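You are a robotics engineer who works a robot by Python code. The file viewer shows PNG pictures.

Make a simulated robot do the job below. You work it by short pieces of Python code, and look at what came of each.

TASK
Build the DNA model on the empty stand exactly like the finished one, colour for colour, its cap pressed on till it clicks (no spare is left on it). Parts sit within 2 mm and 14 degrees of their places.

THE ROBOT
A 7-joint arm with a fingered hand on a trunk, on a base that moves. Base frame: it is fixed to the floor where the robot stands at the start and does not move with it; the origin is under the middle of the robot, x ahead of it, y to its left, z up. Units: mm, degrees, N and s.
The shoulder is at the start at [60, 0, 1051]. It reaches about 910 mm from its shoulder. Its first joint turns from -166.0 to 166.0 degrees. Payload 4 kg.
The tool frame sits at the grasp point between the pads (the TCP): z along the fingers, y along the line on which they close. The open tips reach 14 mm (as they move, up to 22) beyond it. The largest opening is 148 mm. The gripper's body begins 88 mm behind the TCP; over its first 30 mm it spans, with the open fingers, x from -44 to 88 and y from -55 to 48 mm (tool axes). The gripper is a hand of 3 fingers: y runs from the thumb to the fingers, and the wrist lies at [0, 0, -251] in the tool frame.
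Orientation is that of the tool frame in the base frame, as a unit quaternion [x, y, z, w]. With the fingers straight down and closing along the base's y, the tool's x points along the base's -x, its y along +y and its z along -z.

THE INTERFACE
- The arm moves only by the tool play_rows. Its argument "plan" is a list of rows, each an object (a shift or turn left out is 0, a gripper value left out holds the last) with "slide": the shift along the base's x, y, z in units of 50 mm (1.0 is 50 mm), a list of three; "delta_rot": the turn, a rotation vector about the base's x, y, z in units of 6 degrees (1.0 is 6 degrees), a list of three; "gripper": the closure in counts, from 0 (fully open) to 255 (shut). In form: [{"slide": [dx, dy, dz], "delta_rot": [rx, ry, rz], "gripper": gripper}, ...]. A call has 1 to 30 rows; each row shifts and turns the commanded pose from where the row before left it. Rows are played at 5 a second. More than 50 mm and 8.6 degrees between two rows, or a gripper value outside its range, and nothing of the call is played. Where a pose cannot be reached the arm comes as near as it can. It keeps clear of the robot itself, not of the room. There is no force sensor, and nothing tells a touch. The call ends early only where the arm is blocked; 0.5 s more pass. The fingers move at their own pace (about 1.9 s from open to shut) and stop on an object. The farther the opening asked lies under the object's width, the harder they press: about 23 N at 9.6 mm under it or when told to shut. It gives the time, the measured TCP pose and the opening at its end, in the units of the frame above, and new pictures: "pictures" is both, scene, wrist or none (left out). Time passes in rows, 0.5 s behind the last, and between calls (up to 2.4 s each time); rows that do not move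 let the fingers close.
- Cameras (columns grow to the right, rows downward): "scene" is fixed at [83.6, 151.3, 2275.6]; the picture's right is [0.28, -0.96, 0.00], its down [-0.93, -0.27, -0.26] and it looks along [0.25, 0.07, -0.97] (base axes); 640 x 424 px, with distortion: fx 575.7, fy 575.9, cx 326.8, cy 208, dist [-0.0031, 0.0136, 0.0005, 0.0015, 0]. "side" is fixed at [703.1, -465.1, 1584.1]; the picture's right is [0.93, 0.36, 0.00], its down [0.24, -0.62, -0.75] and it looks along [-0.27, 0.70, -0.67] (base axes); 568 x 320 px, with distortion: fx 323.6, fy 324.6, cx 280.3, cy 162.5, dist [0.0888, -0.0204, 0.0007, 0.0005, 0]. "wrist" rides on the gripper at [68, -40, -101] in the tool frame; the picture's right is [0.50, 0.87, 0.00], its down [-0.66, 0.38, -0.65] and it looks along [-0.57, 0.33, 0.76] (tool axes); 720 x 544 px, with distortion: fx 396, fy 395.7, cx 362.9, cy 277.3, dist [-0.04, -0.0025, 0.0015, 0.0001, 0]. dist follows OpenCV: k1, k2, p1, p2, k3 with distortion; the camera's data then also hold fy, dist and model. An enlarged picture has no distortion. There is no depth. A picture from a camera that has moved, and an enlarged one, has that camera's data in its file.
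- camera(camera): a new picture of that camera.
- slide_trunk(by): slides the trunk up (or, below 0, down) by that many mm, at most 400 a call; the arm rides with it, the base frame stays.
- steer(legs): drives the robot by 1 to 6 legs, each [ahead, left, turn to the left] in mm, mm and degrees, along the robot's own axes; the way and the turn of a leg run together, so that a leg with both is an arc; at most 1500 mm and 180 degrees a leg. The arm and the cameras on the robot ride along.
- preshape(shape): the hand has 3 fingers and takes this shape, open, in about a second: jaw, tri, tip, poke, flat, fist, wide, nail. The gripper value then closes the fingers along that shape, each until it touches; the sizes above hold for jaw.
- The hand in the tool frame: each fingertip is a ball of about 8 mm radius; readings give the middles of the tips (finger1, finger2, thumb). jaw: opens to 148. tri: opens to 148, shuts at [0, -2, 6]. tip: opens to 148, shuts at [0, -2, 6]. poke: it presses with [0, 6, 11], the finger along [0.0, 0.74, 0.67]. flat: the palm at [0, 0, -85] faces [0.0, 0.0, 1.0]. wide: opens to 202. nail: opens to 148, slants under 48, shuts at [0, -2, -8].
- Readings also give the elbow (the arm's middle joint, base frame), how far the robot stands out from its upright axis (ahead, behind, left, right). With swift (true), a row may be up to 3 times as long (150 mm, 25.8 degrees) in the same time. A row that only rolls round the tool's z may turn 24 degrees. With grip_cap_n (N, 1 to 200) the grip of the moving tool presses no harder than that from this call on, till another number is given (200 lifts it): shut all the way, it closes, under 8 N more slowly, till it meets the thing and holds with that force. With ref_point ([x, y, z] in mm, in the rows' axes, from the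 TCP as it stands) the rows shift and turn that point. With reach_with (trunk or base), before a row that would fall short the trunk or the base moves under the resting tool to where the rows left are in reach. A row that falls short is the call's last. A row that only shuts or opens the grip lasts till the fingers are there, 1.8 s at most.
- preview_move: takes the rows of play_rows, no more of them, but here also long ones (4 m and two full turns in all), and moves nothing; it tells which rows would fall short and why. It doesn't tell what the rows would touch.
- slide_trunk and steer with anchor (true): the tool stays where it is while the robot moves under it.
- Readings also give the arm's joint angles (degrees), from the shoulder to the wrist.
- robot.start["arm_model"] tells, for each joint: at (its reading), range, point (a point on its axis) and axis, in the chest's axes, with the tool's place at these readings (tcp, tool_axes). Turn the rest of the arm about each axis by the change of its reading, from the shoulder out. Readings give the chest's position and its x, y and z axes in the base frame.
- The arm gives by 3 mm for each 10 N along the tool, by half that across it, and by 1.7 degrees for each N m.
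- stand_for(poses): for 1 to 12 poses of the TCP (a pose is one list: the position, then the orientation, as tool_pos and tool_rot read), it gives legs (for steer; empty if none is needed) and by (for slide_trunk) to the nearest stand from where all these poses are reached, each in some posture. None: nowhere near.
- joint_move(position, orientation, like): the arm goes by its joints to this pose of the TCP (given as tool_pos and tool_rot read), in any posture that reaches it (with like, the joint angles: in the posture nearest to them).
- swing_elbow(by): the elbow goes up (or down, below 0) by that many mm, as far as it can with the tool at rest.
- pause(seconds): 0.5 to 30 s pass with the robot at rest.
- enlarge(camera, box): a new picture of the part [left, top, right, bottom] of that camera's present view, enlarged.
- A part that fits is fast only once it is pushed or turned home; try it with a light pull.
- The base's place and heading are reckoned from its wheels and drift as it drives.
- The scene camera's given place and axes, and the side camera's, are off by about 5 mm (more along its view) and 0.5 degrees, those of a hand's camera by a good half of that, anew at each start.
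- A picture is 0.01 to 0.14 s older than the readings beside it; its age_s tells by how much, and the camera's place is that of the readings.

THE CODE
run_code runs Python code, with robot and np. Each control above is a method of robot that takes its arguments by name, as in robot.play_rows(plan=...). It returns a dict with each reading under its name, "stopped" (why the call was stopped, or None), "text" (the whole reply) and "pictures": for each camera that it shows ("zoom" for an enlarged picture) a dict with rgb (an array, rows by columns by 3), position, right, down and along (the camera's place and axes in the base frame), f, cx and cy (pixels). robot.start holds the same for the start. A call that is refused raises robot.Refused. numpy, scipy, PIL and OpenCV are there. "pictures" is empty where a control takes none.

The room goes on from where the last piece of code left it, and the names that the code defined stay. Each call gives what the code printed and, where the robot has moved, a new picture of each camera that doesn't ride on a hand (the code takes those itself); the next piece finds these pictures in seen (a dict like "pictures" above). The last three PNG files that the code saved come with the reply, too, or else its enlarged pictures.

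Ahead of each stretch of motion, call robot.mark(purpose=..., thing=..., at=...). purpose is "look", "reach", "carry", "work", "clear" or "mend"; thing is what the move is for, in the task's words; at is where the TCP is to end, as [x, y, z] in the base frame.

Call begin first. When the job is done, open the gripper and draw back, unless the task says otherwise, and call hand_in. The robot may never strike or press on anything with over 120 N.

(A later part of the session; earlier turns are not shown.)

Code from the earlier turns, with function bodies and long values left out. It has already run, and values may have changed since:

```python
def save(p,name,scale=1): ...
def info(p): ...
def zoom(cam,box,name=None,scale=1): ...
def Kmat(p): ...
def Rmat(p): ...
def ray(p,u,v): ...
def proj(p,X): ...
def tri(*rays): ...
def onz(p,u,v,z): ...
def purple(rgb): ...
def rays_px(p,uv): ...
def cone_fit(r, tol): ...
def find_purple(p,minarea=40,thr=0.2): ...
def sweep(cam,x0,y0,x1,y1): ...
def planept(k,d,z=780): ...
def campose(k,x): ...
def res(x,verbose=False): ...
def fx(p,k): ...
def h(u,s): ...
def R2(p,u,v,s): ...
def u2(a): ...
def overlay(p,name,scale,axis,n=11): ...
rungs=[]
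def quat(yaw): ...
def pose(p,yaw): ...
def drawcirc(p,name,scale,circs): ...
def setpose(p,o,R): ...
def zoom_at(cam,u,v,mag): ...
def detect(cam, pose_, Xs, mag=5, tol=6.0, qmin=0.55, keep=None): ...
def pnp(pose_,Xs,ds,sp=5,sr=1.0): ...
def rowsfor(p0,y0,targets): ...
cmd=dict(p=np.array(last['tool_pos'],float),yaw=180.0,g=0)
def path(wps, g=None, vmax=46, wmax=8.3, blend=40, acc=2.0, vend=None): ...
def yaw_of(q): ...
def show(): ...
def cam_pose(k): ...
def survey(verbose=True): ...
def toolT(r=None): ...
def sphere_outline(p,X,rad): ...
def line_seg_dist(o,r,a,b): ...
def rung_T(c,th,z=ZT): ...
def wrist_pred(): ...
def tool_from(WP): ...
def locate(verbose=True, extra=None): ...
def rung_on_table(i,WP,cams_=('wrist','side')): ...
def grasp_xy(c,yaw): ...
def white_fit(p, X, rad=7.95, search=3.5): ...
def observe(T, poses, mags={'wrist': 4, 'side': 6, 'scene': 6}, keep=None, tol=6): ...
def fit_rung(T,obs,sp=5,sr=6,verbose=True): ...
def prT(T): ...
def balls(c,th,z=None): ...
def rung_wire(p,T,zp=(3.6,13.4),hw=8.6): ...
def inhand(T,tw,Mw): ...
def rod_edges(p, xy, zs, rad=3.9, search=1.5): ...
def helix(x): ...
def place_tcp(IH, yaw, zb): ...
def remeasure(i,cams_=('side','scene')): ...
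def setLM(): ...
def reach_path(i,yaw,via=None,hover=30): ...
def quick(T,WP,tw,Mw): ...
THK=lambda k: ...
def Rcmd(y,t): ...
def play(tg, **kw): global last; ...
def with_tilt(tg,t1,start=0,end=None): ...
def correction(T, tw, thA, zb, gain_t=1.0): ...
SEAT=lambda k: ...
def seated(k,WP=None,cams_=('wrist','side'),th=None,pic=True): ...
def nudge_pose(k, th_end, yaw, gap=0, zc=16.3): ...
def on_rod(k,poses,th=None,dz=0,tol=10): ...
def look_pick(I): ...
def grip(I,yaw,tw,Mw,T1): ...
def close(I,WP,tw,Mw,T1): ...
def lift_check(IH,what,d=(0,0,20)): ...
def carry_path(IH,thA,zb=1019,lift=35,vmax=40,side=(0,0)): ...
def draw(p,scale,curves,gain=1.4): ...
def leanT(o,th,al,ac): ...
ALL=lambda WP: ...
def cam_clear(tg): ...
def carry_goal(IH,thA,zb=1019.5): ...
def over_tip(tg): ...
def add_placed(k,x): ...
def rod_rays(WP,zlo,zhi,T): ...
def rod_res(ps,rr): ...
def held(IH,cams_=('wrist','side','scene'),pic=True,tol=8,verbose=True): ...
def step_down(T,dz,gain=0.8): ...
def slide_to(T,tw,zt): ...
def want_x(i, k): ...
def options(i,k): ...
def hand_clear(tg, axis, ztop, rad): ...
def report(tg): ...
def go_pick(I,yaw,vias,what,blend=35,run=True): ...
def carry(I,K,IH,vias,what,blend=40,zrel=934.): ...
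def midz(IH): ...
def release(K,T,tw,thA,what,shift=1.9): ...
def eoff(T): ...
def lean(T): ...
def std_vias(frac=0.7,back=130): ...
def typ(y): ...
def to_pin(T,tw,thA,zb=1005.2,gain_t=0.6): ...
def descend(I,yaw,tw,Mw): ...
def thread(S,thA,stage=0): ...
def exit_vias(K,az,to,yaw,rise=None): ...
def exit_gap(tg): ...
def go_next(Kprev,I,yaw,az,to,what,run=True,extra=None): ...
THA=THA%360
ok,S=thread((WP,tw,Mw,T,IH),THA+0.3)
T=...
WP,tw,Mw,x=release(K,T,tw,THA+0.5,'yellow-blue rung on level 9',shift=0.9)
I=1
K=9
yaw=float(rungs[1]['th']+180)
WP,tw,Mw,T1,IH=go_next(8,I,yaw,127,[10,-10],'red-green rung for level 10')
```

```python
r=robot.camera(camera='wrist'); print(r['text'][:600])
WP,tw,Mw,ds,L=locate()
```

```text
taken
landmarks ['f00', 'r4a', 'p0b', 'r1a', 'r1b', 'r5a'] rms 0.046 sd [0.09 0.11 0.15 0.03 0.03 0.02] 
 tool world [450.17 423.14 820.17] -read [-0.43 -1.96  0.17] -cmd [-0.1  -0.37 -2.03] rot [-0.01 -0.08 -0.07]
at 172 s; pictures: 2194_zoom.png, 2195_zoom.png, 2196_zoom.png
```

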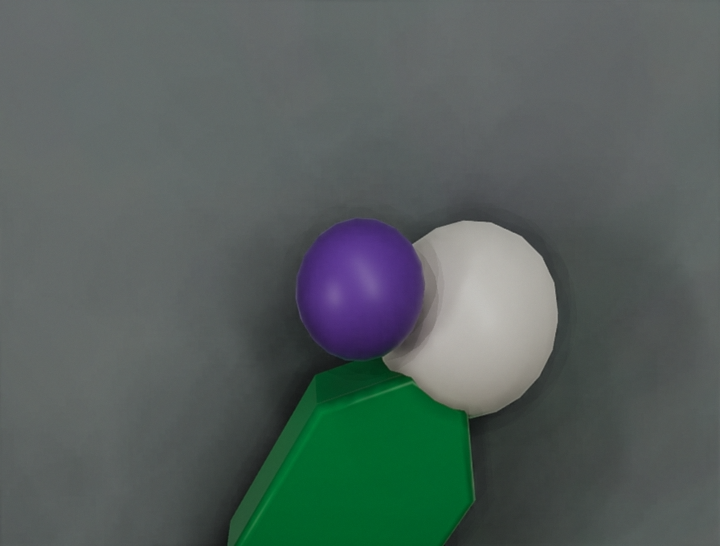

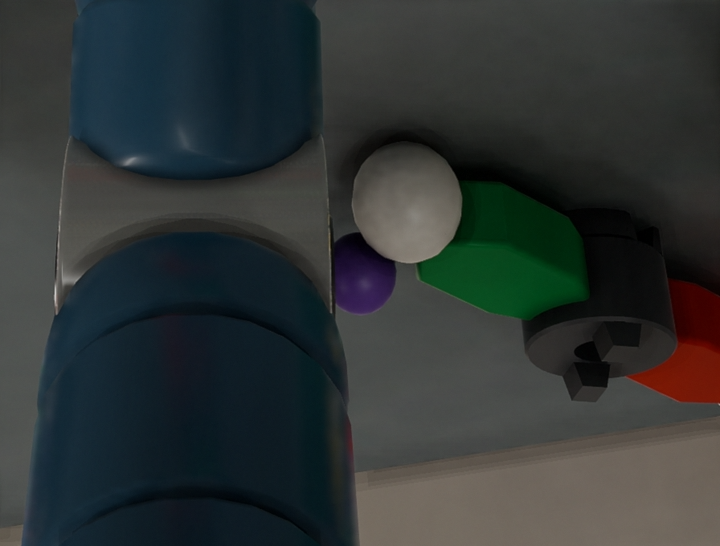

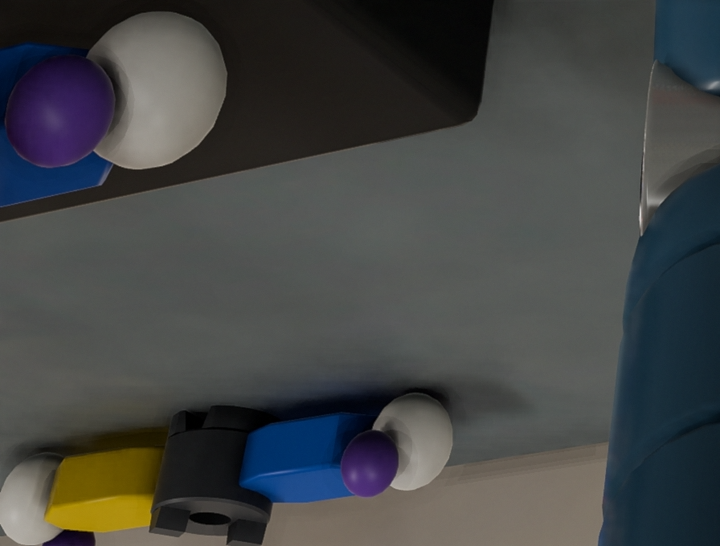

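```python
ZP=796.8
WP,tw,Mw,T2,IH=grip(I,yaw,tw,Mw,T1)
ZP=796.4
```

```text
t 172.8 cmd [449.92 422.99 796.78] 139.72 read [450.2, 424.2, 795.4] 140.12 tilt [ 0.25 -0.33] w 50.3 tips [[28.7, 17.8, 5.7], [-29.0, 16.4, 5.4], [0.4, -33.4, 5.8]] J [-51.1, 51.9, -5.3, 99.0, 7.9, 29.5, -9.1] trunk [-566.0, 24.0]
landmarks ['f00', 'r4a', 'p0b', 'r1a', 'r1b'] rms 0.044 sd [0.1  0.12 0.2  0.05 0.04 0.03] 
 tool world [449.8  423.41 795.8 ] -read [-0.4  -0.79  0.4 ] -cmd [-0.11  0.42 -0.98] rot [ 0.06  0.01 -0.16]
  in hand: mid [-0.15 -4.81  5.96] yaw 0.13 axis lean [-0.55 -0.05]
t 174.6 cmd [449.92 422.99 796.78] 139.72 read [450.2, 424.3, 795.5] 140.12 tilt [ 0.39 -0.26] w 27.1 tips [[17.8, 12.0, 4.3], [-18.8, 11.9, 6.3], [-0.3, -20.3, 6.2]] J [-51.1, 51.9, -5.3, 99.0, 7.9, 29.5, -9.1] trunk [-566.0, 24.0]
  n 4  bottom [447.77 420.29 781.24] yaw -38.61 lean xy [-0.15 -1.03] lean along/across 0.53 -0.90
  in hand: mid [-0.5  -3.83  6.07] yaw -1.43 axis lean [-0.91 -0.94]
at 175 s; pictures: scene, side, z1.png
```

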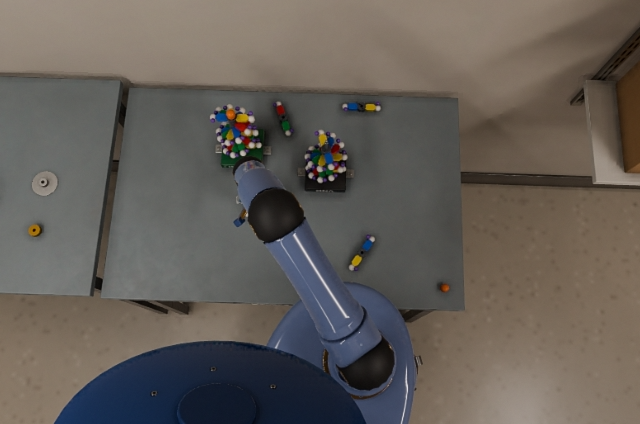

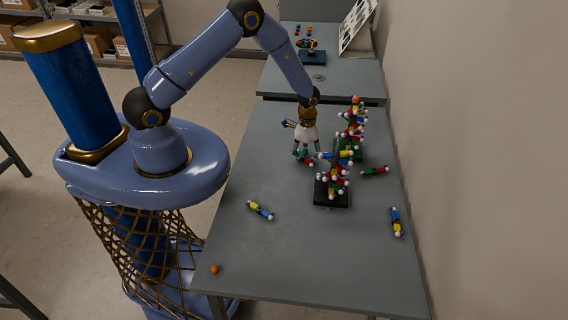

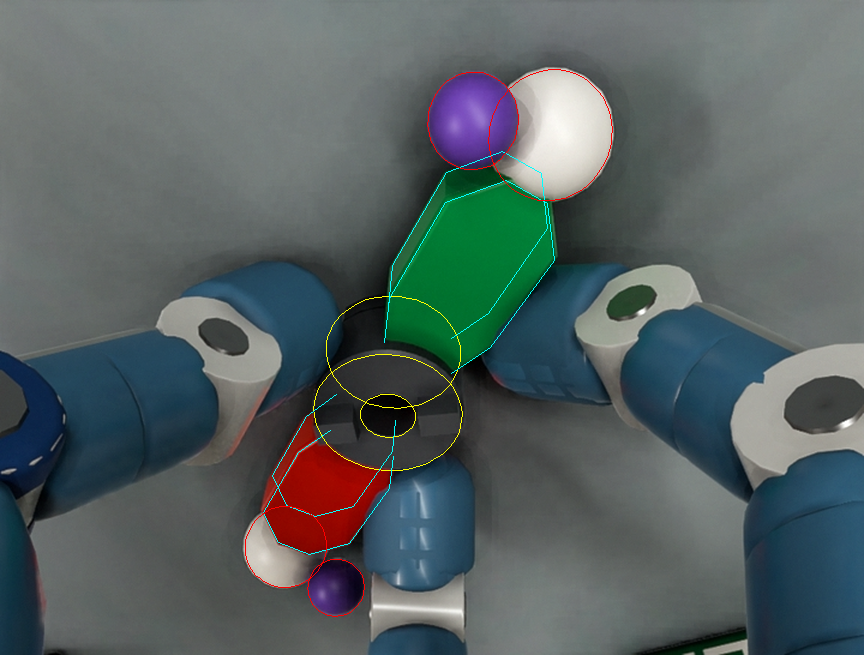

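```python
last=robot.pause(seconds=0.5); show()
T2,IH=quick(T2,WP,tw,Mw)
pw=setpose(zoom('wrist',[170,60,560,380]),*WP); draw(pw,1.2,rung_wire(pw,T2)).save('z1.png')
```

```text
t 175.1 cmd [449.92 422.99 796.78] 139.72 read [450.2, 424.3, 795.5] 140.12 tilt [ 0.39 -0.26] w 27.1 tips [[17.8, 12.0, 4.3], [-18.8, 11.9, 6.3], [-0.3, -20.3, 6.2]] J [-51.1, 51.9, -5.3, 99.0, 7.9, 29.5, -9.1] trunk [-566.0, 24.0]
  n 4  bottom [447.75 420.3  781.26] yaw -38.60 lean xy [-0.14 -1.09] lean along/across 0.57 -0.94
  in hand: mid [-0.48 -3.83  6.04] yaw -1.44 axis lean [-0.95 -0.98]
at 175 s; pictures: scene, side, z1.png
```

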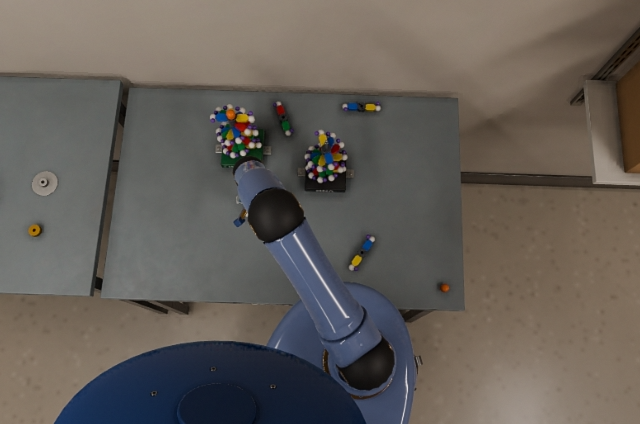

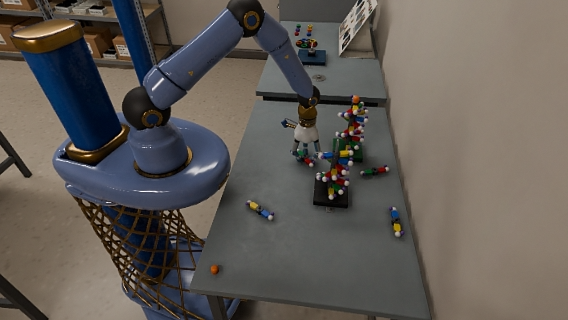

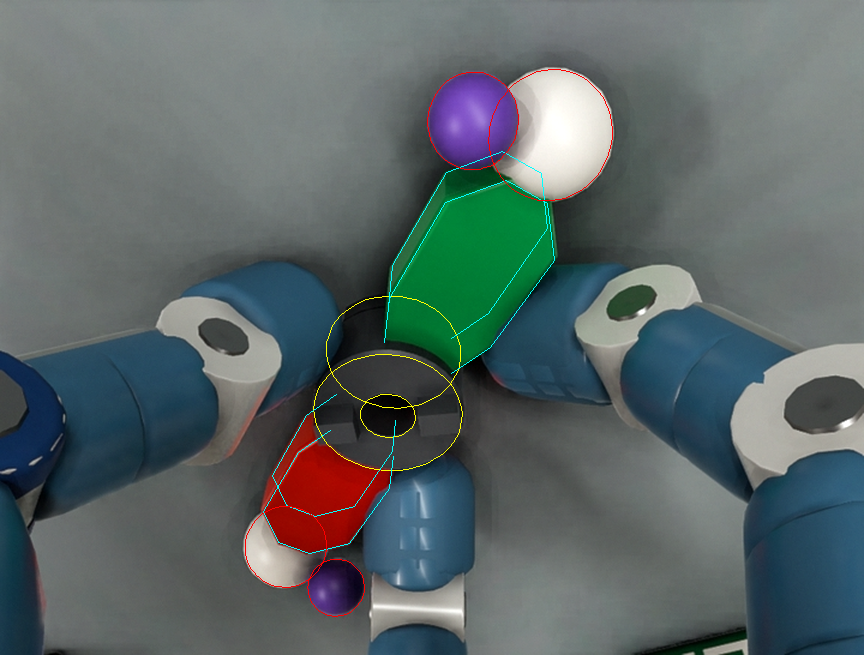

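```python
THA=carry(I,K,IH,std_vias(),'red-green rung to level 10 on the rod',blend=[22,55],zrel=981.)
WP,tw,Mw,T,IH=held(IH)
print(THA)
```

```text
yaw 66.9 tilt [-0.49  1.27] over tip 4.3
rows 13 gaps: rod 9.7 stack 42.5 finished 50.5
t 178.2 cmd [ 588.25  282.64 1032.57] 66.87 read [588.5, 281.2, 1031.4] 67.0 tilt [-1.15 -0.35] w 27.1 tips [[19.1, 11.4, 5.5], [-18.8, 11.9, 6.3], [0.2, -22.0, 6.4]] J [-42.9, 34.5, -28.0, 85.1, 17.1, 65.9, 34.8] trunk [-566.0, 24.0]
  landmarks 13 cam shift [ 0.28  0.4  -0.39] rod edges 18 med 0.04 ['wra 0.10', 'wrA 0.20', 'wrb 0.01', 'wrB 0.08', 'sia 0.21', 'siA 0.23', 'siB 0.46', 'sca 0.15', 'scA 0.15'] 
  sd [0.2  0.18 0.24 0.27 0.76 0.08] tool [ 588.68  281.49 1032.93] -cmd [ 0.43 -1.15  0.36]
  bottom [ 584.56  282.55 1017.9 ] yaw -110.67 lean xy [-0.15  0.14] lean along/across -0.08 -0.19
  in hand: mid [-0.54 -4.12  6.61] yaw -2.44 axis lean [-0.68 -1.2 ]
  hole off rod: bottom [ 0.36 -0.2 ] at 3.5 [ 0.36 -0.19] top [ 0.32 -0.16]
248.3
at 178 s; pictures: scene, side, z1.png
```

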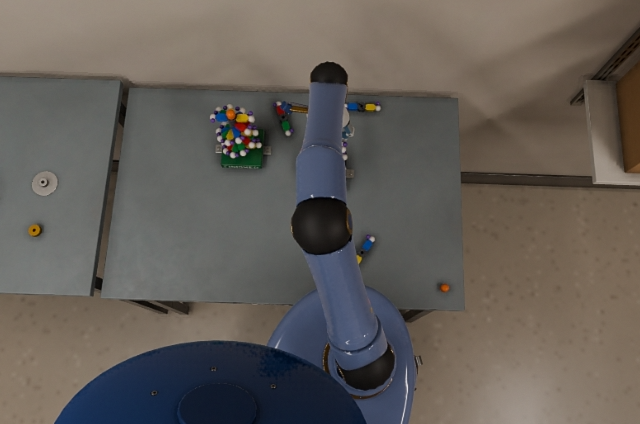

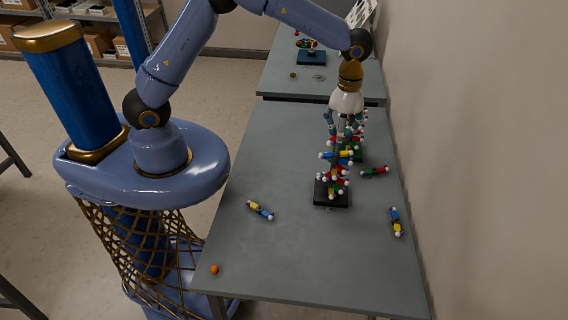

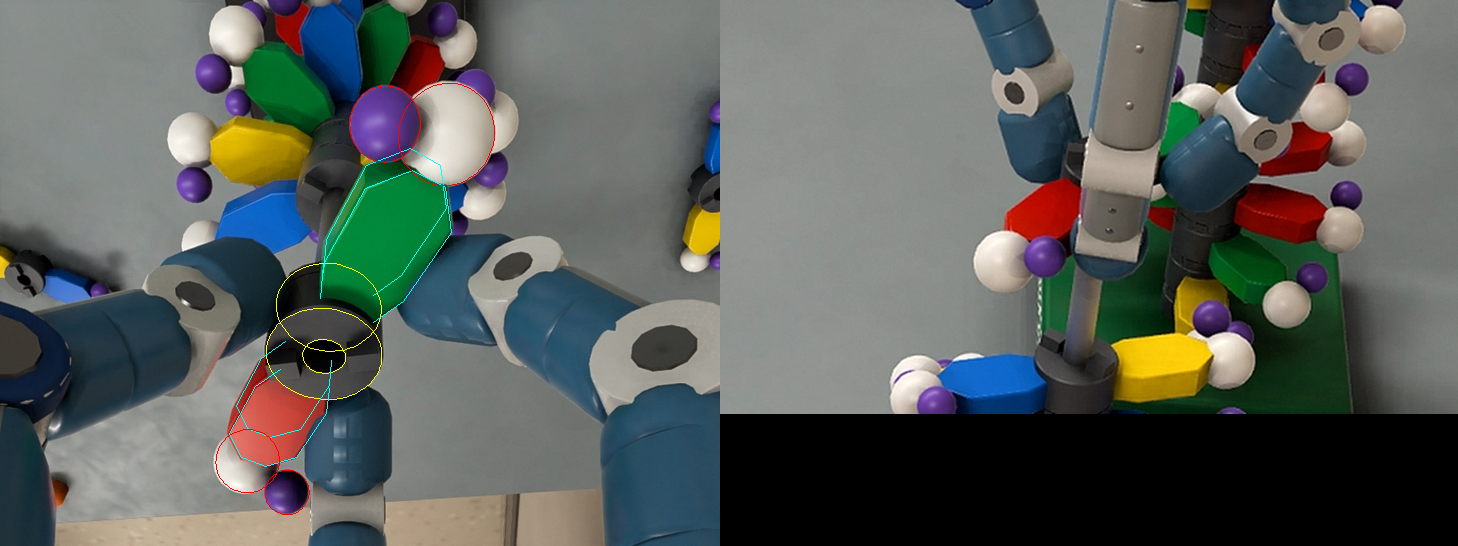

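```python
ok,S=thread((WP,tw,Mw,T,IH),THA+0.2); WP,tw,Mw,T,IH=S
print(ok)
if ok:
    zt=SEAT(K)+(tw[2]-T[0][2])+2.2
    slide_to(T,tw,zt)
    WP,tw,Mw,T,IH=held(IH)
```

```text
trim [ -0.14  -0.3  -12.66] -0.83 [0.08 0.09]
t 179.5 cmd [ 588.11  282.34 1019.9 ] 66.04 read [588.6, 283.7, 1019.3] 66.49 tilt [-1.05 -0.28] w 27.1 tips [[19.1, 11.4, 5.5], [-18.8, 11.9, 6.3], [0.2, -22.0, 6.4]] J [-42.9, 35.1, -27.7, 86.5, 17.5, 63.9, 34.9] trunk [-566.0, 24.0]
  landmarks 12 cam shift [ 0.18  0.36 -0.26] rod edges 16 med 0.09 ['wra 0.04', 'wrA 0.04', 'wrb 0.01', 'wrB 0.03', 'sia 0.09', 'siA 0.12', 'siB 0.30', 'sca 0.15', 'scA 0.27'] 
  sd [0.15 0.15 0.22 0.24 0.59 0.06] tool [ 587.2   281.76 1020.56] -cmd [-0.9  -0.58  0.66]
  bottom [ 582.93  283.02 1005.75] yaw -111.16 lean xy [ 0.3  -0.05] lean along/across -0.06 0.29
  in hand: mid [-0.46 -4.27  6.39] yaw -2.42 axis lean [-0.65 -0.66]
  hole off rod: bottom [-1.27  0.27] at 3.5 [-1.25  0.27] top [-1.18  0.25]
t 180.3 cmd [ 588.74  282.21 1018.66] 66.04 read [589.8, 283.9, 1018.0] 66.49 tilt [-1.05 -0.28] w 27.1 tips [[19.1, 11.4, 5.5], [-18.8, 11.9, 6.3], [0.2, -22.0, 6.4]] J [-42.7, 35.4, -27.7, 86.2, 17.5, 63.9, 34.9] trunk [-566.0, 24.0]
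  landmarks 13 cam shift [ 0.22  0.17 -0.15] rod edges 12 med 0.02 ['wra 0.02', 'wrA 0.01', 'wrb 0.01', 'wrB 0.04', 'sia 0.00', 'siA 0.17', 'siB 0.23', 'sca 0.13', 'scA 0.24'] 
  sd [0.16 0.14 0.2  0.24 0.62 0.06] tool [ 588.73  281.37 1019.42] -cmd [-0.   -0.84  0.77]
  bottom [ 584.45  282.65 1004.65] yaw -111.20 lean xy [ 0.25 -0.08] lean along/across -0.02 0.26
  in hand: mid [-0.46 -4.29  6.36] yaw -2.39 axis lean [-0.68 -0.72]
  hole off rod: bottom [ 0.25 -0.1 ] at 3.5 [ 0.26 -0.1 ] top [ 0.32 -0.12]
t 181.0 cmd [ 588.62  282.25 1013.81] 66.04 read [588.5, 283.8, 1014.1] 66.49 tilt [-1.05 -0.28] w 27.1 tips [[19.1, 11.4, 5.5], [-18.8, 11.9, 6.3], [0.2, -22.0, 6.4]] J [-42.6, 35.8, -27.5, 86.4, 17.7, 63.3, 34.8] trunk [-566.0, 24.0]
  landmarks 12 cam shift [ 0.31  0.15 -0.09] rod edges 8 med 0.03 ['wra 0.03', 'wrA 0.04', 'wrb 0.02', 'wrB 0.05', 'sia 0.11', 'siA 0.07', 'siB 0.33', 'sca 0.10', 'scA 0.81'] 
  sd [0.15 0.14 0.23 0.24 0.57 0.06] tool [ 588.97  281.8  1014.7 ] -cmd [ 0.35 -0.45  0.9 ]
  bottom [ 584.65  283.15 1000.03] yaw -111.19 lean xy [ 0.34 -0.12] lean along/across -0.01 0.36
  in hand: mid [-0.41 -4.33  6.26] yaw -2.40 axis lean [-0.69 -0.62]
  hole off rod: bottom [0.45 0.4 ] at 3.5 [0.47 0.39] top [0.55 0.36]
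t 181.9 cmd [ 588.41  282.07 1008.78] 66.04 read [589.1, 284.3, 1007.7] 66.49 tilt [-1.05 -0.28] w 26.9 tips [[18.4, 11.2, 6.3], [-18.8, 11.9, 6.3], [0.2, -22.0, 6.4]] J [-42.6, 36.1, -27.3, 86.9, 17.9, 62.5, 34.7] trunk [-566.0, 24.0]
  landmarks 12 cam shift [ 0.32  0.19 -0.17] rod edges 5 med 0.02 ['wra 0.01', 'wrA 0.02', 'wrb 0.01', 'wrB 0.03', 'sia 0.07', 'siA 0.10', 'siB 0.21', 'sca 0.23', 'scA 0.08'] 
  sd [0.15 0.16 0.21 0.23 0.56 0.05] tool [ 588.71  281.94 1008.95] -cmd [ 0.3  -0.14  0.17]
  bottom [584.34 283.14 994.25] yaw -111.13 lean xy [ 0.21 -0.09] lean along/across 0.01 0.23
  in hand: mid [-0.57 -4.35  6.29] yaw -2.46 axis lean [-0.73 -0.75]
  hole off rod: bottom [0.14 0.39] at 3.5 [0.15 0.38] top [0.2  0.36]
True
t 182.9 cmd [588.33 281.89 981.04] 66.04 read [589.1, 283.1, 982.0] 66.5 tilt [-1.21 -0.24] w 27.0 tips [[19.8, 10.2, 6.0], [-18.3, 11.9, 6.1], [0.2, -22.0, 6.4]] J [-41.9, 38.0, -26.4, 88.7, 18.8, 58.9, 33.8] trunk [-566.0, 24.0]
  landmarks 11 cam shift [ 0.15  0.21 -0.22] rod edges 0 med 0.00 ['wra 0.02', 'wrA 0.02', 'wrb 0.01', 'wrB 0.01', 'sia 0.10', 'siA 0.08', 'siB 0.35', 'sca 0.19'] 
  sd [0.15 0.16 0.21 0.23 0.54 0.06] tool [588.71 280.94 982.31] -cmd [ 0.38 -0.94  1.27]
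  bottom [584.31 282.4  967.5 ] yaw -110.88 lean xy [0.05 0.05] lean along/across -0.06 0.03
  in hand: mid [-0.34 -4.5   6.39] yaw -2.72 axis lean [-0.66 -0.95]
  hole off rod: bottom [ 0.11 -0.35] at 3.5 [ 0.12 -0.35] top [ 0.13 -0.34]
at 183 s; pictures: scene, side, z1.png
```

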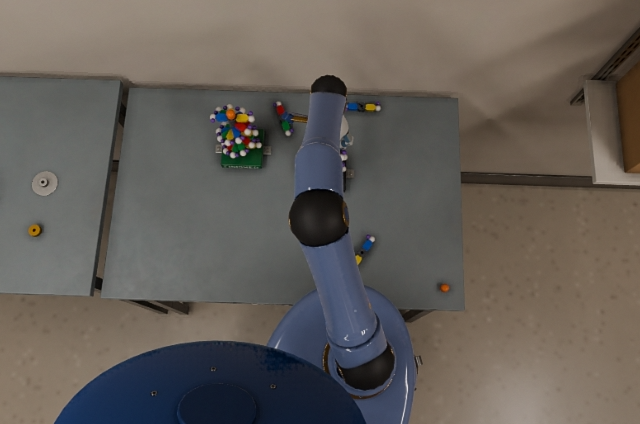

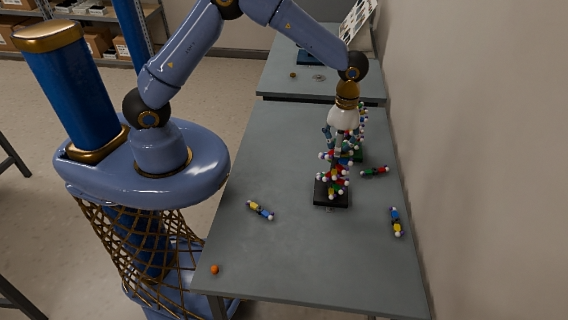

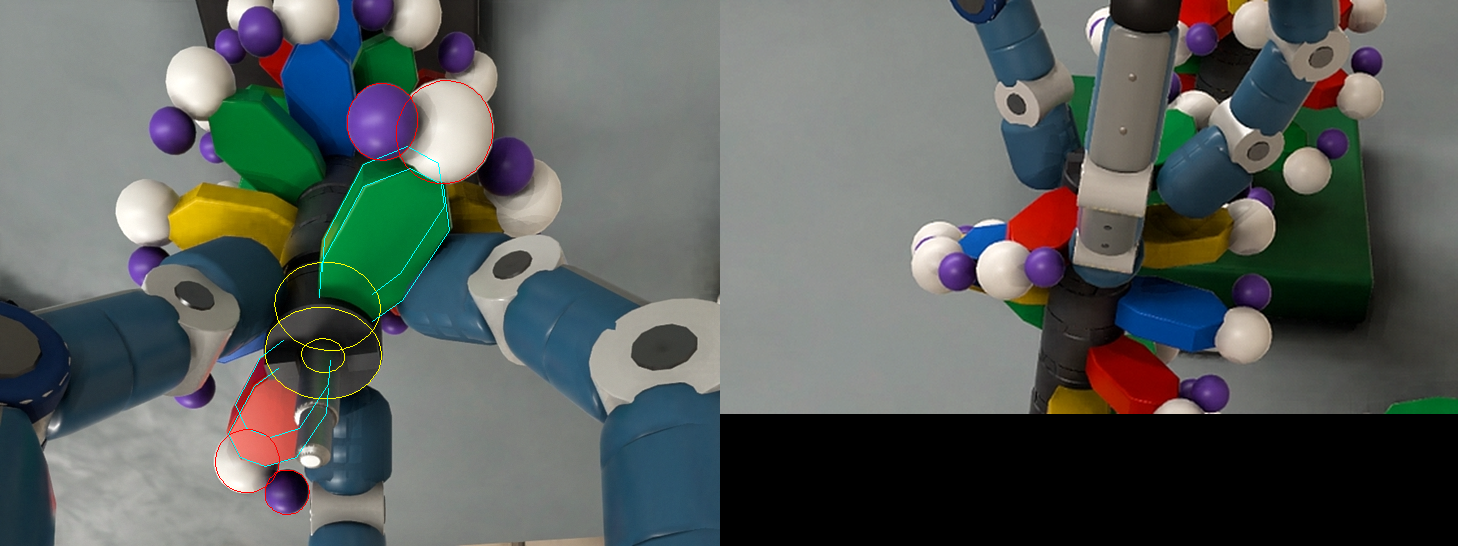

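```python
WP,tw,Mw,x=release(K,T,tw,THA+0.4,'red-green rung on level 10',shift=0.3)
print(x)
if abs(x[1])<1.2: add_placed(K,x)
I=8;K=10;yaw=float(rungs[8]['th']-180); OFF=np.array([0,-1.2,0.9])
print(want_x(I,K), yaw, cmd)
for az in (205,215,225,270,276):
    for to in ([15,15],):
        print(az,to,end=' '); tg=go_next(9,I,yaw,az,to,'',run=False)
```

```text
t 184.3 cmd [588.59 281.73 981.04] 65.62 read [590.2, 281.3, 980.6] 65.92 tilt [-1.05 -0.27] w 49.6 tips [[28.1, 15.1, 5.8], [-28.4, 16.6, 6.5], [-0.4, -32.0, 5.9]] J [-41.9, 38.1, -26.5, 88.7, 18.9, 58.9, 34.2] trunk [-566.0, 24.0]
  level 10: angle off -0.58 (sd 0.09), height off -0.11 (sd 0.21), rest [ 0.28 -0.16  0.25  0.08] ['wra', 'wrA', 'wrb', 'wrB', 'sia', 'siA', 'siB', 'sca'] max res 0.21
[-0.58 -0.11]
284.3 -19.094400900897227 {'p': array([588.59, 281.73, 981.04]), 'yaw': np.float64(65.61758710201103), 'g': 170, 'tilt': array([-0.41,  1.37])}
205 [15, 15] rows 14 gaps: rod -10.5 stack 6.5 finished 115.1
215 [15, 15] rows 14 gaps: rod -9.8 stack 6.5 finished 115.1
225 [15, 15] rows 14 gaps: rod -3.5 stack 6.5 finished 115.1
270 [15, 15] rows 14 gaps: rod 11.9 stack 6.5 finished 115.1
276 [15, 15] rows 14 gaps: rod 10.2 stack 6.5 finished 115.1
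at 184 s; pictures: scene, side, z2.png
```

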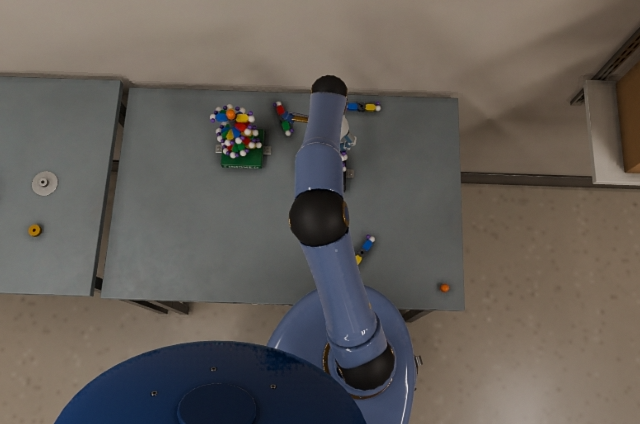

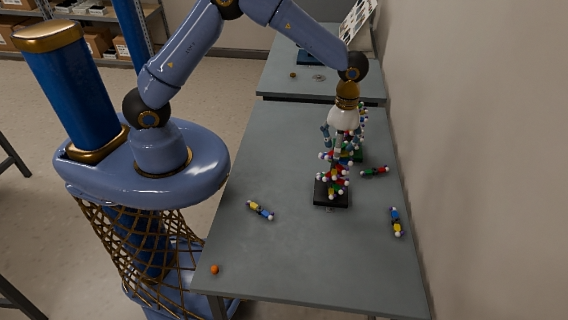

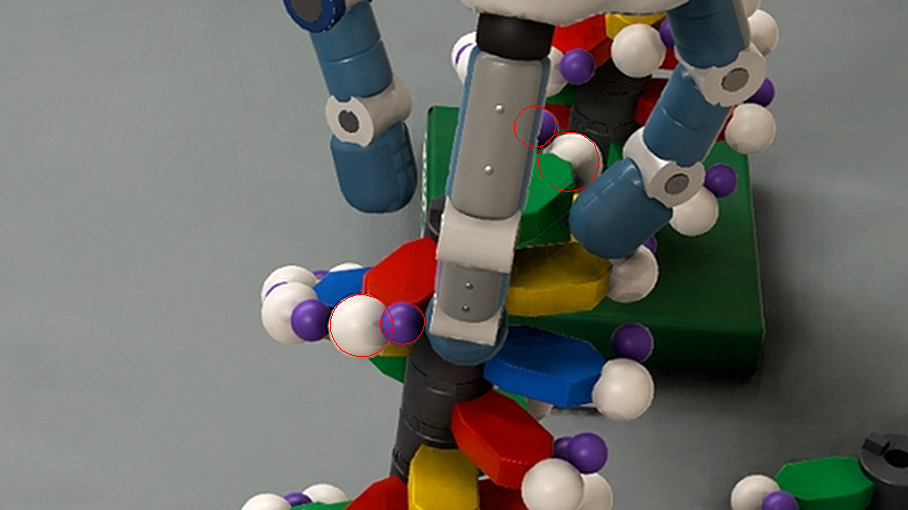

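```python
for az in (256,262,266):
    print(az,end=' '); tg=go_next(9,I,yaw,az,[20,10],'',run=False)
WP,tw,Mw,T1,IH=go_next(9,I,yaw,265,[20,10],'yellow-blue rung for level 11')
```

```text
256 rows 14 gaps: rod 13.1 stack 6.5 finished 115.1
262 rows 14 gaps: rod 13.6 stack 6.5 finished 115.1
266 rows 14 gaps: rod 12.7 stack 6.5 finished 115.1
rows 14 gaps: rod 12.9 stack 6.5 finished 115.1
t 188.3 cmd [393.06 127.22 822.5 ] -19.09 read [392.1, 126.6, 822.5] -18.89 tilt [-0.17 -0.32] w 49.9 tips [[29.1, 16.0, 6.0], [-28.4, 16.6, 6.5], [-0.4, -32.0, 5.9]] J [-25.6, 34.1, -15.4, 142.9, 63.2, 9.3, 58.8] trunk [-566.0, 24.0]
landmarks ['r8a', 'r8b'] rms 0.013 sd [0.29 0.28 0.42 0.12 0.15 0.07] 
 tool world [391.45 124.99 823.27] -read [-0.65 -1.61  0.77] -cmd [-1.61 -2.23  0.77] rot [ 0.03  0.09 -0.15]
 fit [('wrist', 'a', np.float64(0.82), 0.02), ('wrist', 'A', np.float64(0.53), 0.05), ('wrist', 'b', np.float64(0.99), 0.01), ('wrist', 'B', np.float64(0.62), 0.02), ('side', 'b', np.float64(0.85), 0.11), ('side', 'B', np.float64(0.94), 0.19)] 
  sd [0.08 0.14 0.13 0.57 0.15 0.05]
  bottom [394.51 129.29 781.14] yaw 160.91 lean xy [-0.03  0.1 ] lean along/across 0.06 -0.09
  in hand: mid [ 1.57 -5.29 33.59] yaw 0.06 axis lean [-0.21  0.27]
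  moved by [-0.01 -0.03 -0.06] n 6
at 188 s; pictures: scene, side, z1.png
```

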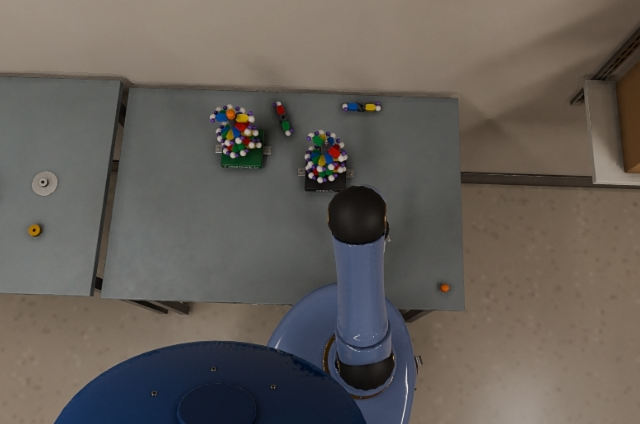

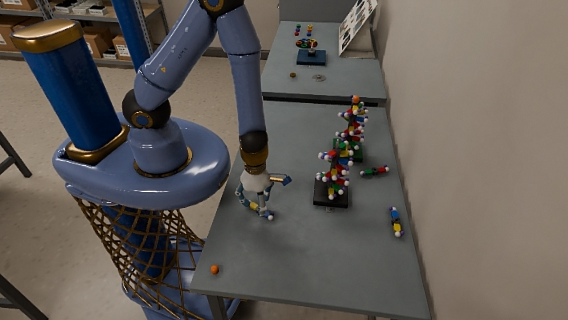

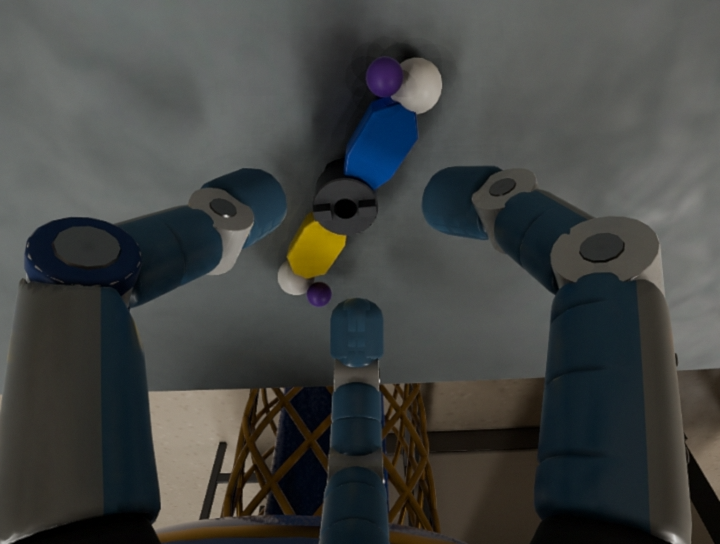

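```python
WP,tw,Mw,T2,IH=grip(I,yaw,tw,Mw,T1)
```

```text
t 189.7 cmd [393.86 127.74 795.54] -19.14 read [394.0, 128.3, 796.5] -18.89 tilt [0.15 0.21] w 49.9 tips [[29.1, 16.0, 6.0], [-28.4, 16.6, 6.5], [-0.4, -32.0, 5.9]] J [-8.4, 39.0, 2.5, 141.5, 68.5, -1.5, 50.8] trunk [-566.0, 24.0]
landmarks ['r8a', 'r8b'] rms 0.014 sd [0.18 0.23 0.31 0.11 0.11 0.07] 
 tool world [393.61 126.31 796.47] -read [-0.39 -1.99 -0.03] -cmd [-0.25 -1.42  0.93] rot [ 0.01  0.   -0.13]
  in hand: mid [-0.14 -3.1   6.84] yaw 0.07 axis lean [ 0.01 -0.34]
t 191.7 cmd [393.86 127.74 795.54] -19.14 read [393.9, 128.7, 796.2] -18.89 tilt [0.15 0.21] w 27.0 tips [[18.1, 11.5, 4.5], [-17.6, 10.2, 5.5], [-0.2, -21.6, 6.5]] J [-8.2, 39.1, 2.7, 141.5, 68.4, -1.6, 50.8] trunk [-566.0, 24.0]
  n 4  bottom [396.29 129.64 782.05] yaw 160.15 lean xy [0.08 1.17] lean along/across 0.33 -1.13
  in hand: mid [ 1.4  -4.16  5.94] yaw 0.83 axis lean [-0.24 -1.38]
at 192 s; pictures: scene, side, z1.png
```

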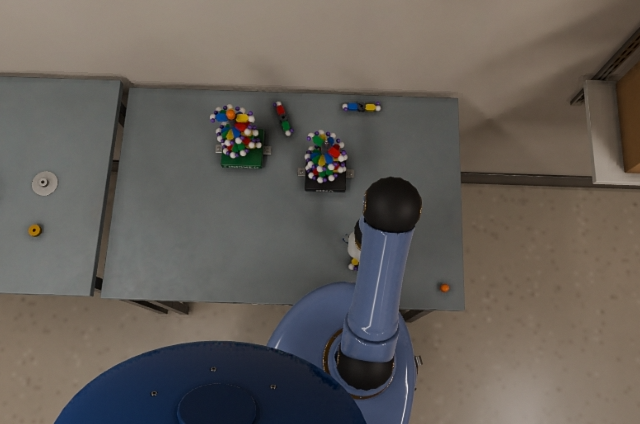

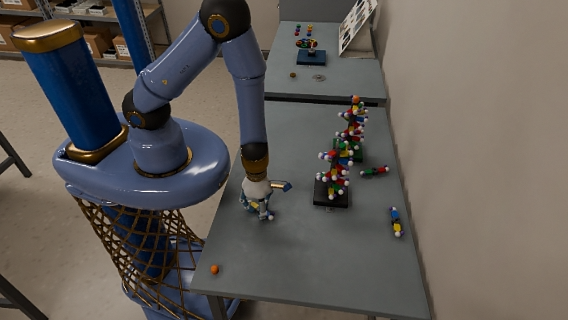

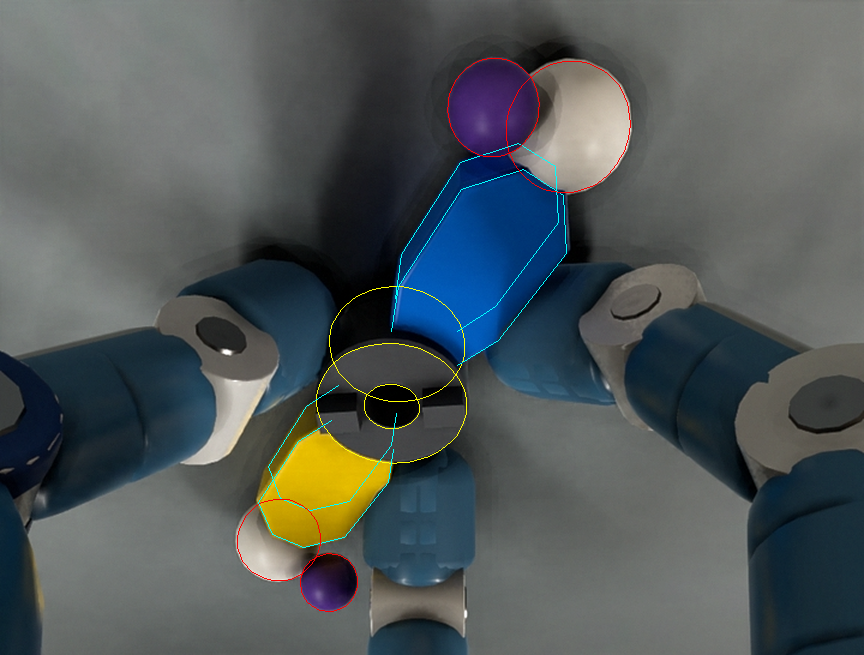

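```python
THA=carry(I,K,IH,std_vias(),'yellow-blue rung to level 11 on the rod',blend=[22,55],zrel=998.)
WP,tw,Mw,T,IH=held(IH)
print(THA)
```

```text
yaw 105.1 tilt [-0.59  1.27] over tip 4.1
rows 18 gaps: rod 8.6 stack 30.6 finished 127.4
t 195.8 cmd [ 588.91  283.45 1032.44] 105.13 read [590.0, 285.5, 1031.5] 105.28 tilt [-1.15 -0.56] w 27.0 tips [[20.1, 11.3, 5.6], [-17.2, 10.0, 5.4], [-0.2, -21.6, 6.5]] J [-40.6, 34.1, -24.0, 84.8, 14.4, 65.4, -1.4] trunk [-566.0, 24.0]
  landmarks 10 cam shift [0.07 0.22 0.02] rod edges 10 med 0.01 ['wra 0.02', 'wrA 0.08', 'wrb 0.00', 'wrB 0.02', 'sia 0.16', 'siA 0.09', 'sib 0.03', 'sca 0.24', 'scA 0.18', 'scB 0.22'] 
  sd [0.15 0.12 0.1  0.29 0.56 0.05] tool [ 588.91  283.71 1032.62] -cmd [0.   0.27 0.17]
  bottom [ 583.86  284.13 1017.7 ] yaw -76.15 lean xy [-1.14  1.59] lean along/across -1.82 -0.72
  in hand: mid [ 2.04 -4.72  6.52] yaw 1.45 axis lean [ 1.52 -2.01]
  hole off rod: bottom [-0.34  1.38] at 3.5 [-0.41  1.48] top [-0.68  1.85]
284.3
at 196 s; pictures: scene, side, z1.png
```

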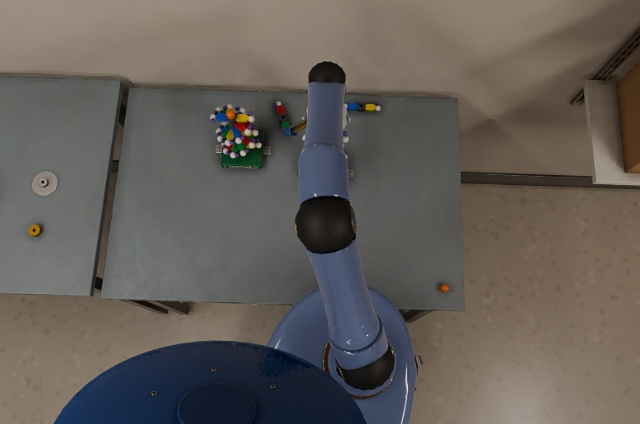

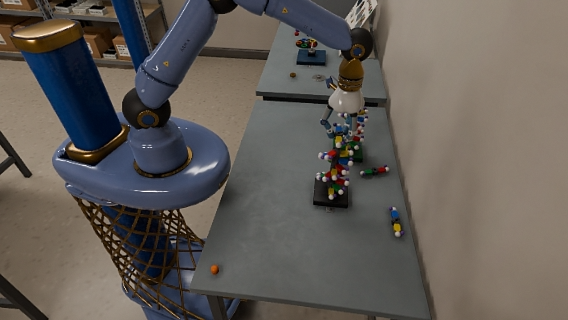

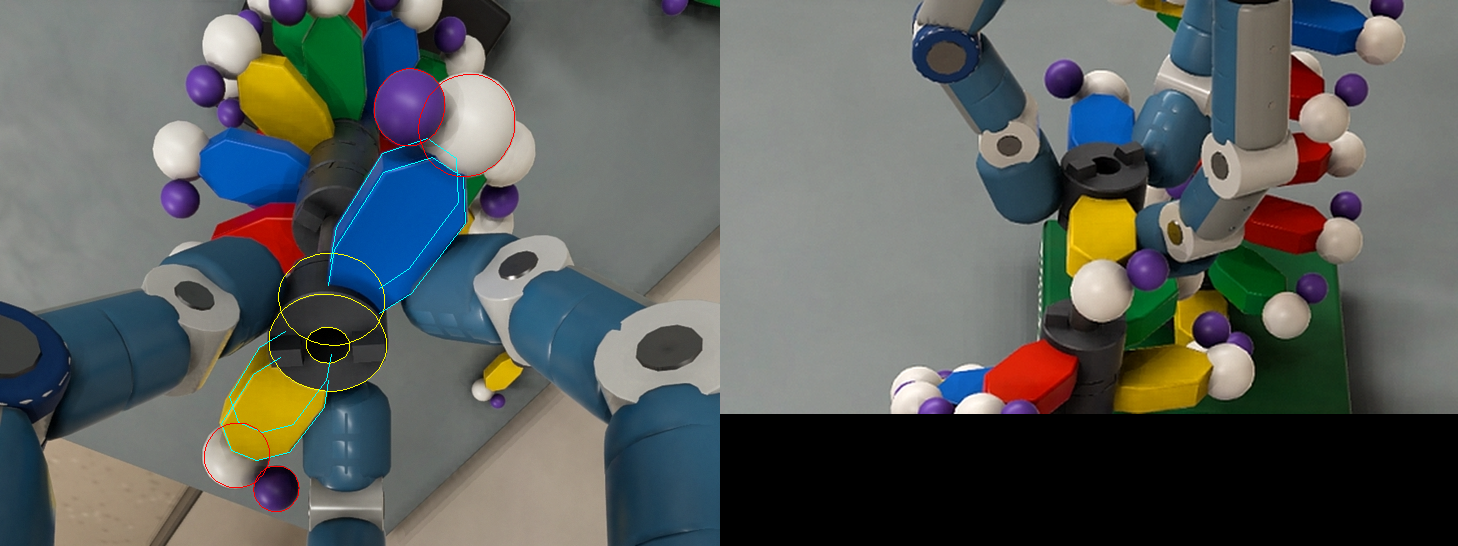

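```python
ok,S=thread((WP,tw,Mw,T,IH),THA+0.0); WP,tw,Mw,T,IH=S
print(ok)
if ok:
    zt=SEAT(K)+(tw[2]-T[0][2])+2.0
    slide_to(T,tw,zt)
    WP,tw,Mw,T,IH=held(IH)
```

```text
trim [  0.56  -0.94 -12.65] 0.45 [0.96 0.68]
t 197.0 cmd [ 589.47  282.5  1019.8 ] 105.59 read [590.6, 283.5, 1019.2] 105.77 tilt [-1.83  0.24] w 26.3 tips [[20.1, 11.3, 5.6], [-17.4, 9.5, 5.9], [-0.2, -21.6, 6.5]] J [-39.3, 35.1, -23.2, 85.3, 15.5, 64.4, -3.0] trunk [-566.0, 24.0]
  landmarks 11 cam shift [0.17 0.43 0.12] rod edges 0 med 0.00 ['wra 0.01', 'wrA 0.03', 'wrb 0.01', 'wrB 0.05', 'sia 0.12', 'siA 0.06', 'sib 0.02', 'sca 0.15', 'scA 0.14', 'scb 0.36', 'scB 0.05'] 
  sd [0.13 0.12 0.1  0.24 0.47 0.05] tool [ 589.96  282.7  1020.49] -cmd [0.48 0.2  0.7 ]
  bottom [ 584.45  283.26 1005.65] yaw -75.84 lean xy [0.65 0.11] lean along/across 0.05 0.66
  in hand: mid [ 1.94 -4.85  6.53] yaw 1.55 axis lean [ 0.61 -1.16]
  hole off rod: bottom [0.25 0.51] at 3.5 [0.29 0.52] top [0.44 0.54]
t 197.8 cmd [ 589.34  282.25 1018.65] 105.59 read [590.1, 283.6, 1018.8] 105.77 tilt [-1.83  0.24] w 26.3 tips [[20.1, 11.3, 5.6], [-17.4, 9.5, 5.9], [-0.2, -21.6, 6.5]] J [-39.2, 35.2, -23.1, 85.3, 15.5, 64.3, -3.1] trunk [-566.0, 24.0]
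  landmarks 11 cam shift [0.13 0.44 0.1 ] rod edges 0 med 0.00 ['wra 0.00', 'wrA 0.01', 'wrb 0.02', 'wrB 0.06', 'sia 0.09', 'siA 0.06', 'sib 0.03', 'sca 0.12', 'scA 0.15', 'scb 0.42', 'scB 0.08'] 
  sd [0.13 0.12 0.1  0.24 0.47 0.05] tool [ 590.34  282.07 1019.84] -cmd [ 1.   -0.18  1.19]
  bottom [ 584.79  282.64 1005.04] yaw -75.84 lean xy [0.73 0.13] lean along/across 0.05 0.74
  in hand: mid [ 1.97 -4.87  6.48] yaw 1.55 axis lean [ 0.6  -1.06]
  hole off rod: bottom [ 0.59 -0.11] at 3.5 [ 0.64 -0.1 ] top [ 0.81 -0.07]
t 198.6 cmd [ 589.03  282.3  1018.12] 105.59 read [589.9, 282.7, 1018.1] 105.77 tilt [-1.83  0.24] w 26.3 tips [[20.1, 11.3, 5.6], [-17.4, 9.5, 5.9], [-0.2, -21.6, 6.5]] J [-39.3, 35.1, -23.1, 85.6, 15.5, 64.1, -3.1] trunk [-566.0, 24.0]
  landmarks 9 cam shift [ 0.12  0.33 -0.01] rod edges 0 med 0.00 ['wra 0.02', 'wrA 0.04', 'wrb 0.01', 'wrB 0.03', 'sia 0.08', 'siA 0.08', 'sib 0.03', 'sca 0.07', 'scA 0.13', 'scb 0.40', 'scB 0.17'] 
  sd [0.13 0.12 0.1  0.24 0.47 0.05] tool [ 589.5   281.91 1019.  ] -cmd [ 0.47 -0.39  0.88]
  bottom [ 584.01  282.44 1004.1 ] yaw -75.85 lean xy [0.64 0.12] lean along/across 0.04 0.65
  in hand: mid [ 1.92 -4.84  6.58] yaw 1.56 axis lean [ 0.61 -1.16]
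  hole off rod: bottom [-0.19 -0.31] at 3.5 [-0.15 -0.3 ] top [-0.   -0.27]
t 199.2 cmd [ 589.1   282.44 1013.81] 105.59 read [589.8, 283.9, 1011.6] 105.77 tilt [-1.83  0.24] w 26.3 tips [[20.1, 11.3, 5.6], [-17.4, 9.5, 5.9], [-0.2, -21.6, 6.5]] J [-39.2, 35.5, -23.0, 85.9, 15.6, 63.5, -3.2] trunk [-566.0, 24.0]
  landmarks 10 cam shift [0.23 0.43 0.27] rod edges 0 med 0.00 ['wra 0.01', 'wrA 0.02', 'wrb 0.01', 'wrB 0.06', 'sia 0.08', 'siA 0.04', 'sib 0.02', 'sca 0.13', 'scA 0.04', 'scb 0.38', 'scB 0.12'] 
  sd [0.13 0.12 0.1  0.25 0.48 0.05] tool [ 589.49  282.17 1014.37] -cmd [ 0.38 -0.26  0.56]
  bottom [583.89 282.74 999.62] yaw -75.85 lean xy [0.9  0.17] lean along/across 0.05 0.91
  in hand: mid [ 1.98 -4.9   6.43] yaw 1.56 axis lean [ 0.58 -0.95]
  hole off rod: bottom [-0.31 -0.01] at 3.5 [-0.26  0.  ] top [-0.04  0.04]
t 199.9 cmd [ 589.23  282.44 1009.19] 105.59 read [590.9, 284.3, 1009.0] 105.84 tilt [-1.83  0.24] w 26.3 tips [[20.1, 11.3, 5.6], [-17.4, 9.5, 5.9], [-0.2, -21.6, 6.5]] J [-39.1, 35.8, -22.9, 86.1, 15.7, 62.9, -3.2] trunk [-566.0, 24.0]
  landmarks 10 cam shift [0.21 0.34 0.24] rod edges 0 med 0.00 ['wra 0.01', 'wrA 0.02', 'wrb 0.01', 'wrB 0.04', 'sia 0.03', 'siA 0.11', 'sib 0.02', 'sca 0.15', 'scA 0.18', 'scB 0.17'] 
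  sd [0.14 0.11 0.1  0.25 0.49 0.05] tool [ 589.81  282.34 1010.14] -cmd [ 0.58 -0.09  0.94]
  bottom [584.27 282.9  995.32] yaw -75.83 lean xy [0.73 0.14] lean along/across 0.04 0.74
  in hand: mid [ 1.96 -4.87  6.5 ] yaw 1.55 axis lean [ 0.61 -1.08]
  hole off rod: bottom [0.07 0.15] at 3.5 [0.11 0.16] top [0.29 0.2 ]
True
t 200.7 cmd [589.14 282.35 997.2 ] 105.59 read [588.8, 281.9, 996.4] 105.77 tilt [-1.74  0.17] w 26.2 tips [[20.1, 11.3, 5.6], [-17.4, 9.5, 5.9], [-0.2, -21.6, 6.5]] J [-39.0, 36.5, -22.5, 87.2, 16.0, 61.1, -3.5] trunk [-566.0, 24.0]
  landmarks 10 cam shift [0.35 0.63 0.44] rod edges 0 med 0.00 ['wra 0.02', 'wrA 0.04', 'wrb 0.01', 'wrB 0.11', 'sia 0.13', 'siA 0.03', 'sib 0.03', 'sca 0.26', 'scA 0.19', 'scB 0.38'] 
  sd [0.15 0.12 0.1  0.27 0.55 0.05] tool [589.18 282.25 998.  ] -cmd [ 0.04 -0.1   0.8 ]
  bottom [583.91 282.83 983.36] yaw -76.05 lean xy [0.24 0.13] lean along/across -0.07 0.26
  in hand: mid [ 1.93 -4.68  6.31] yaw 1.76 axis lean [ 0.71 -1.57]
  hole off rod: bottom [-0.29  0.08] at 3.5 [-0.28  0.09] top [-0.22  0.12]
at 201 s; pictures: scene, side, z1.png
```

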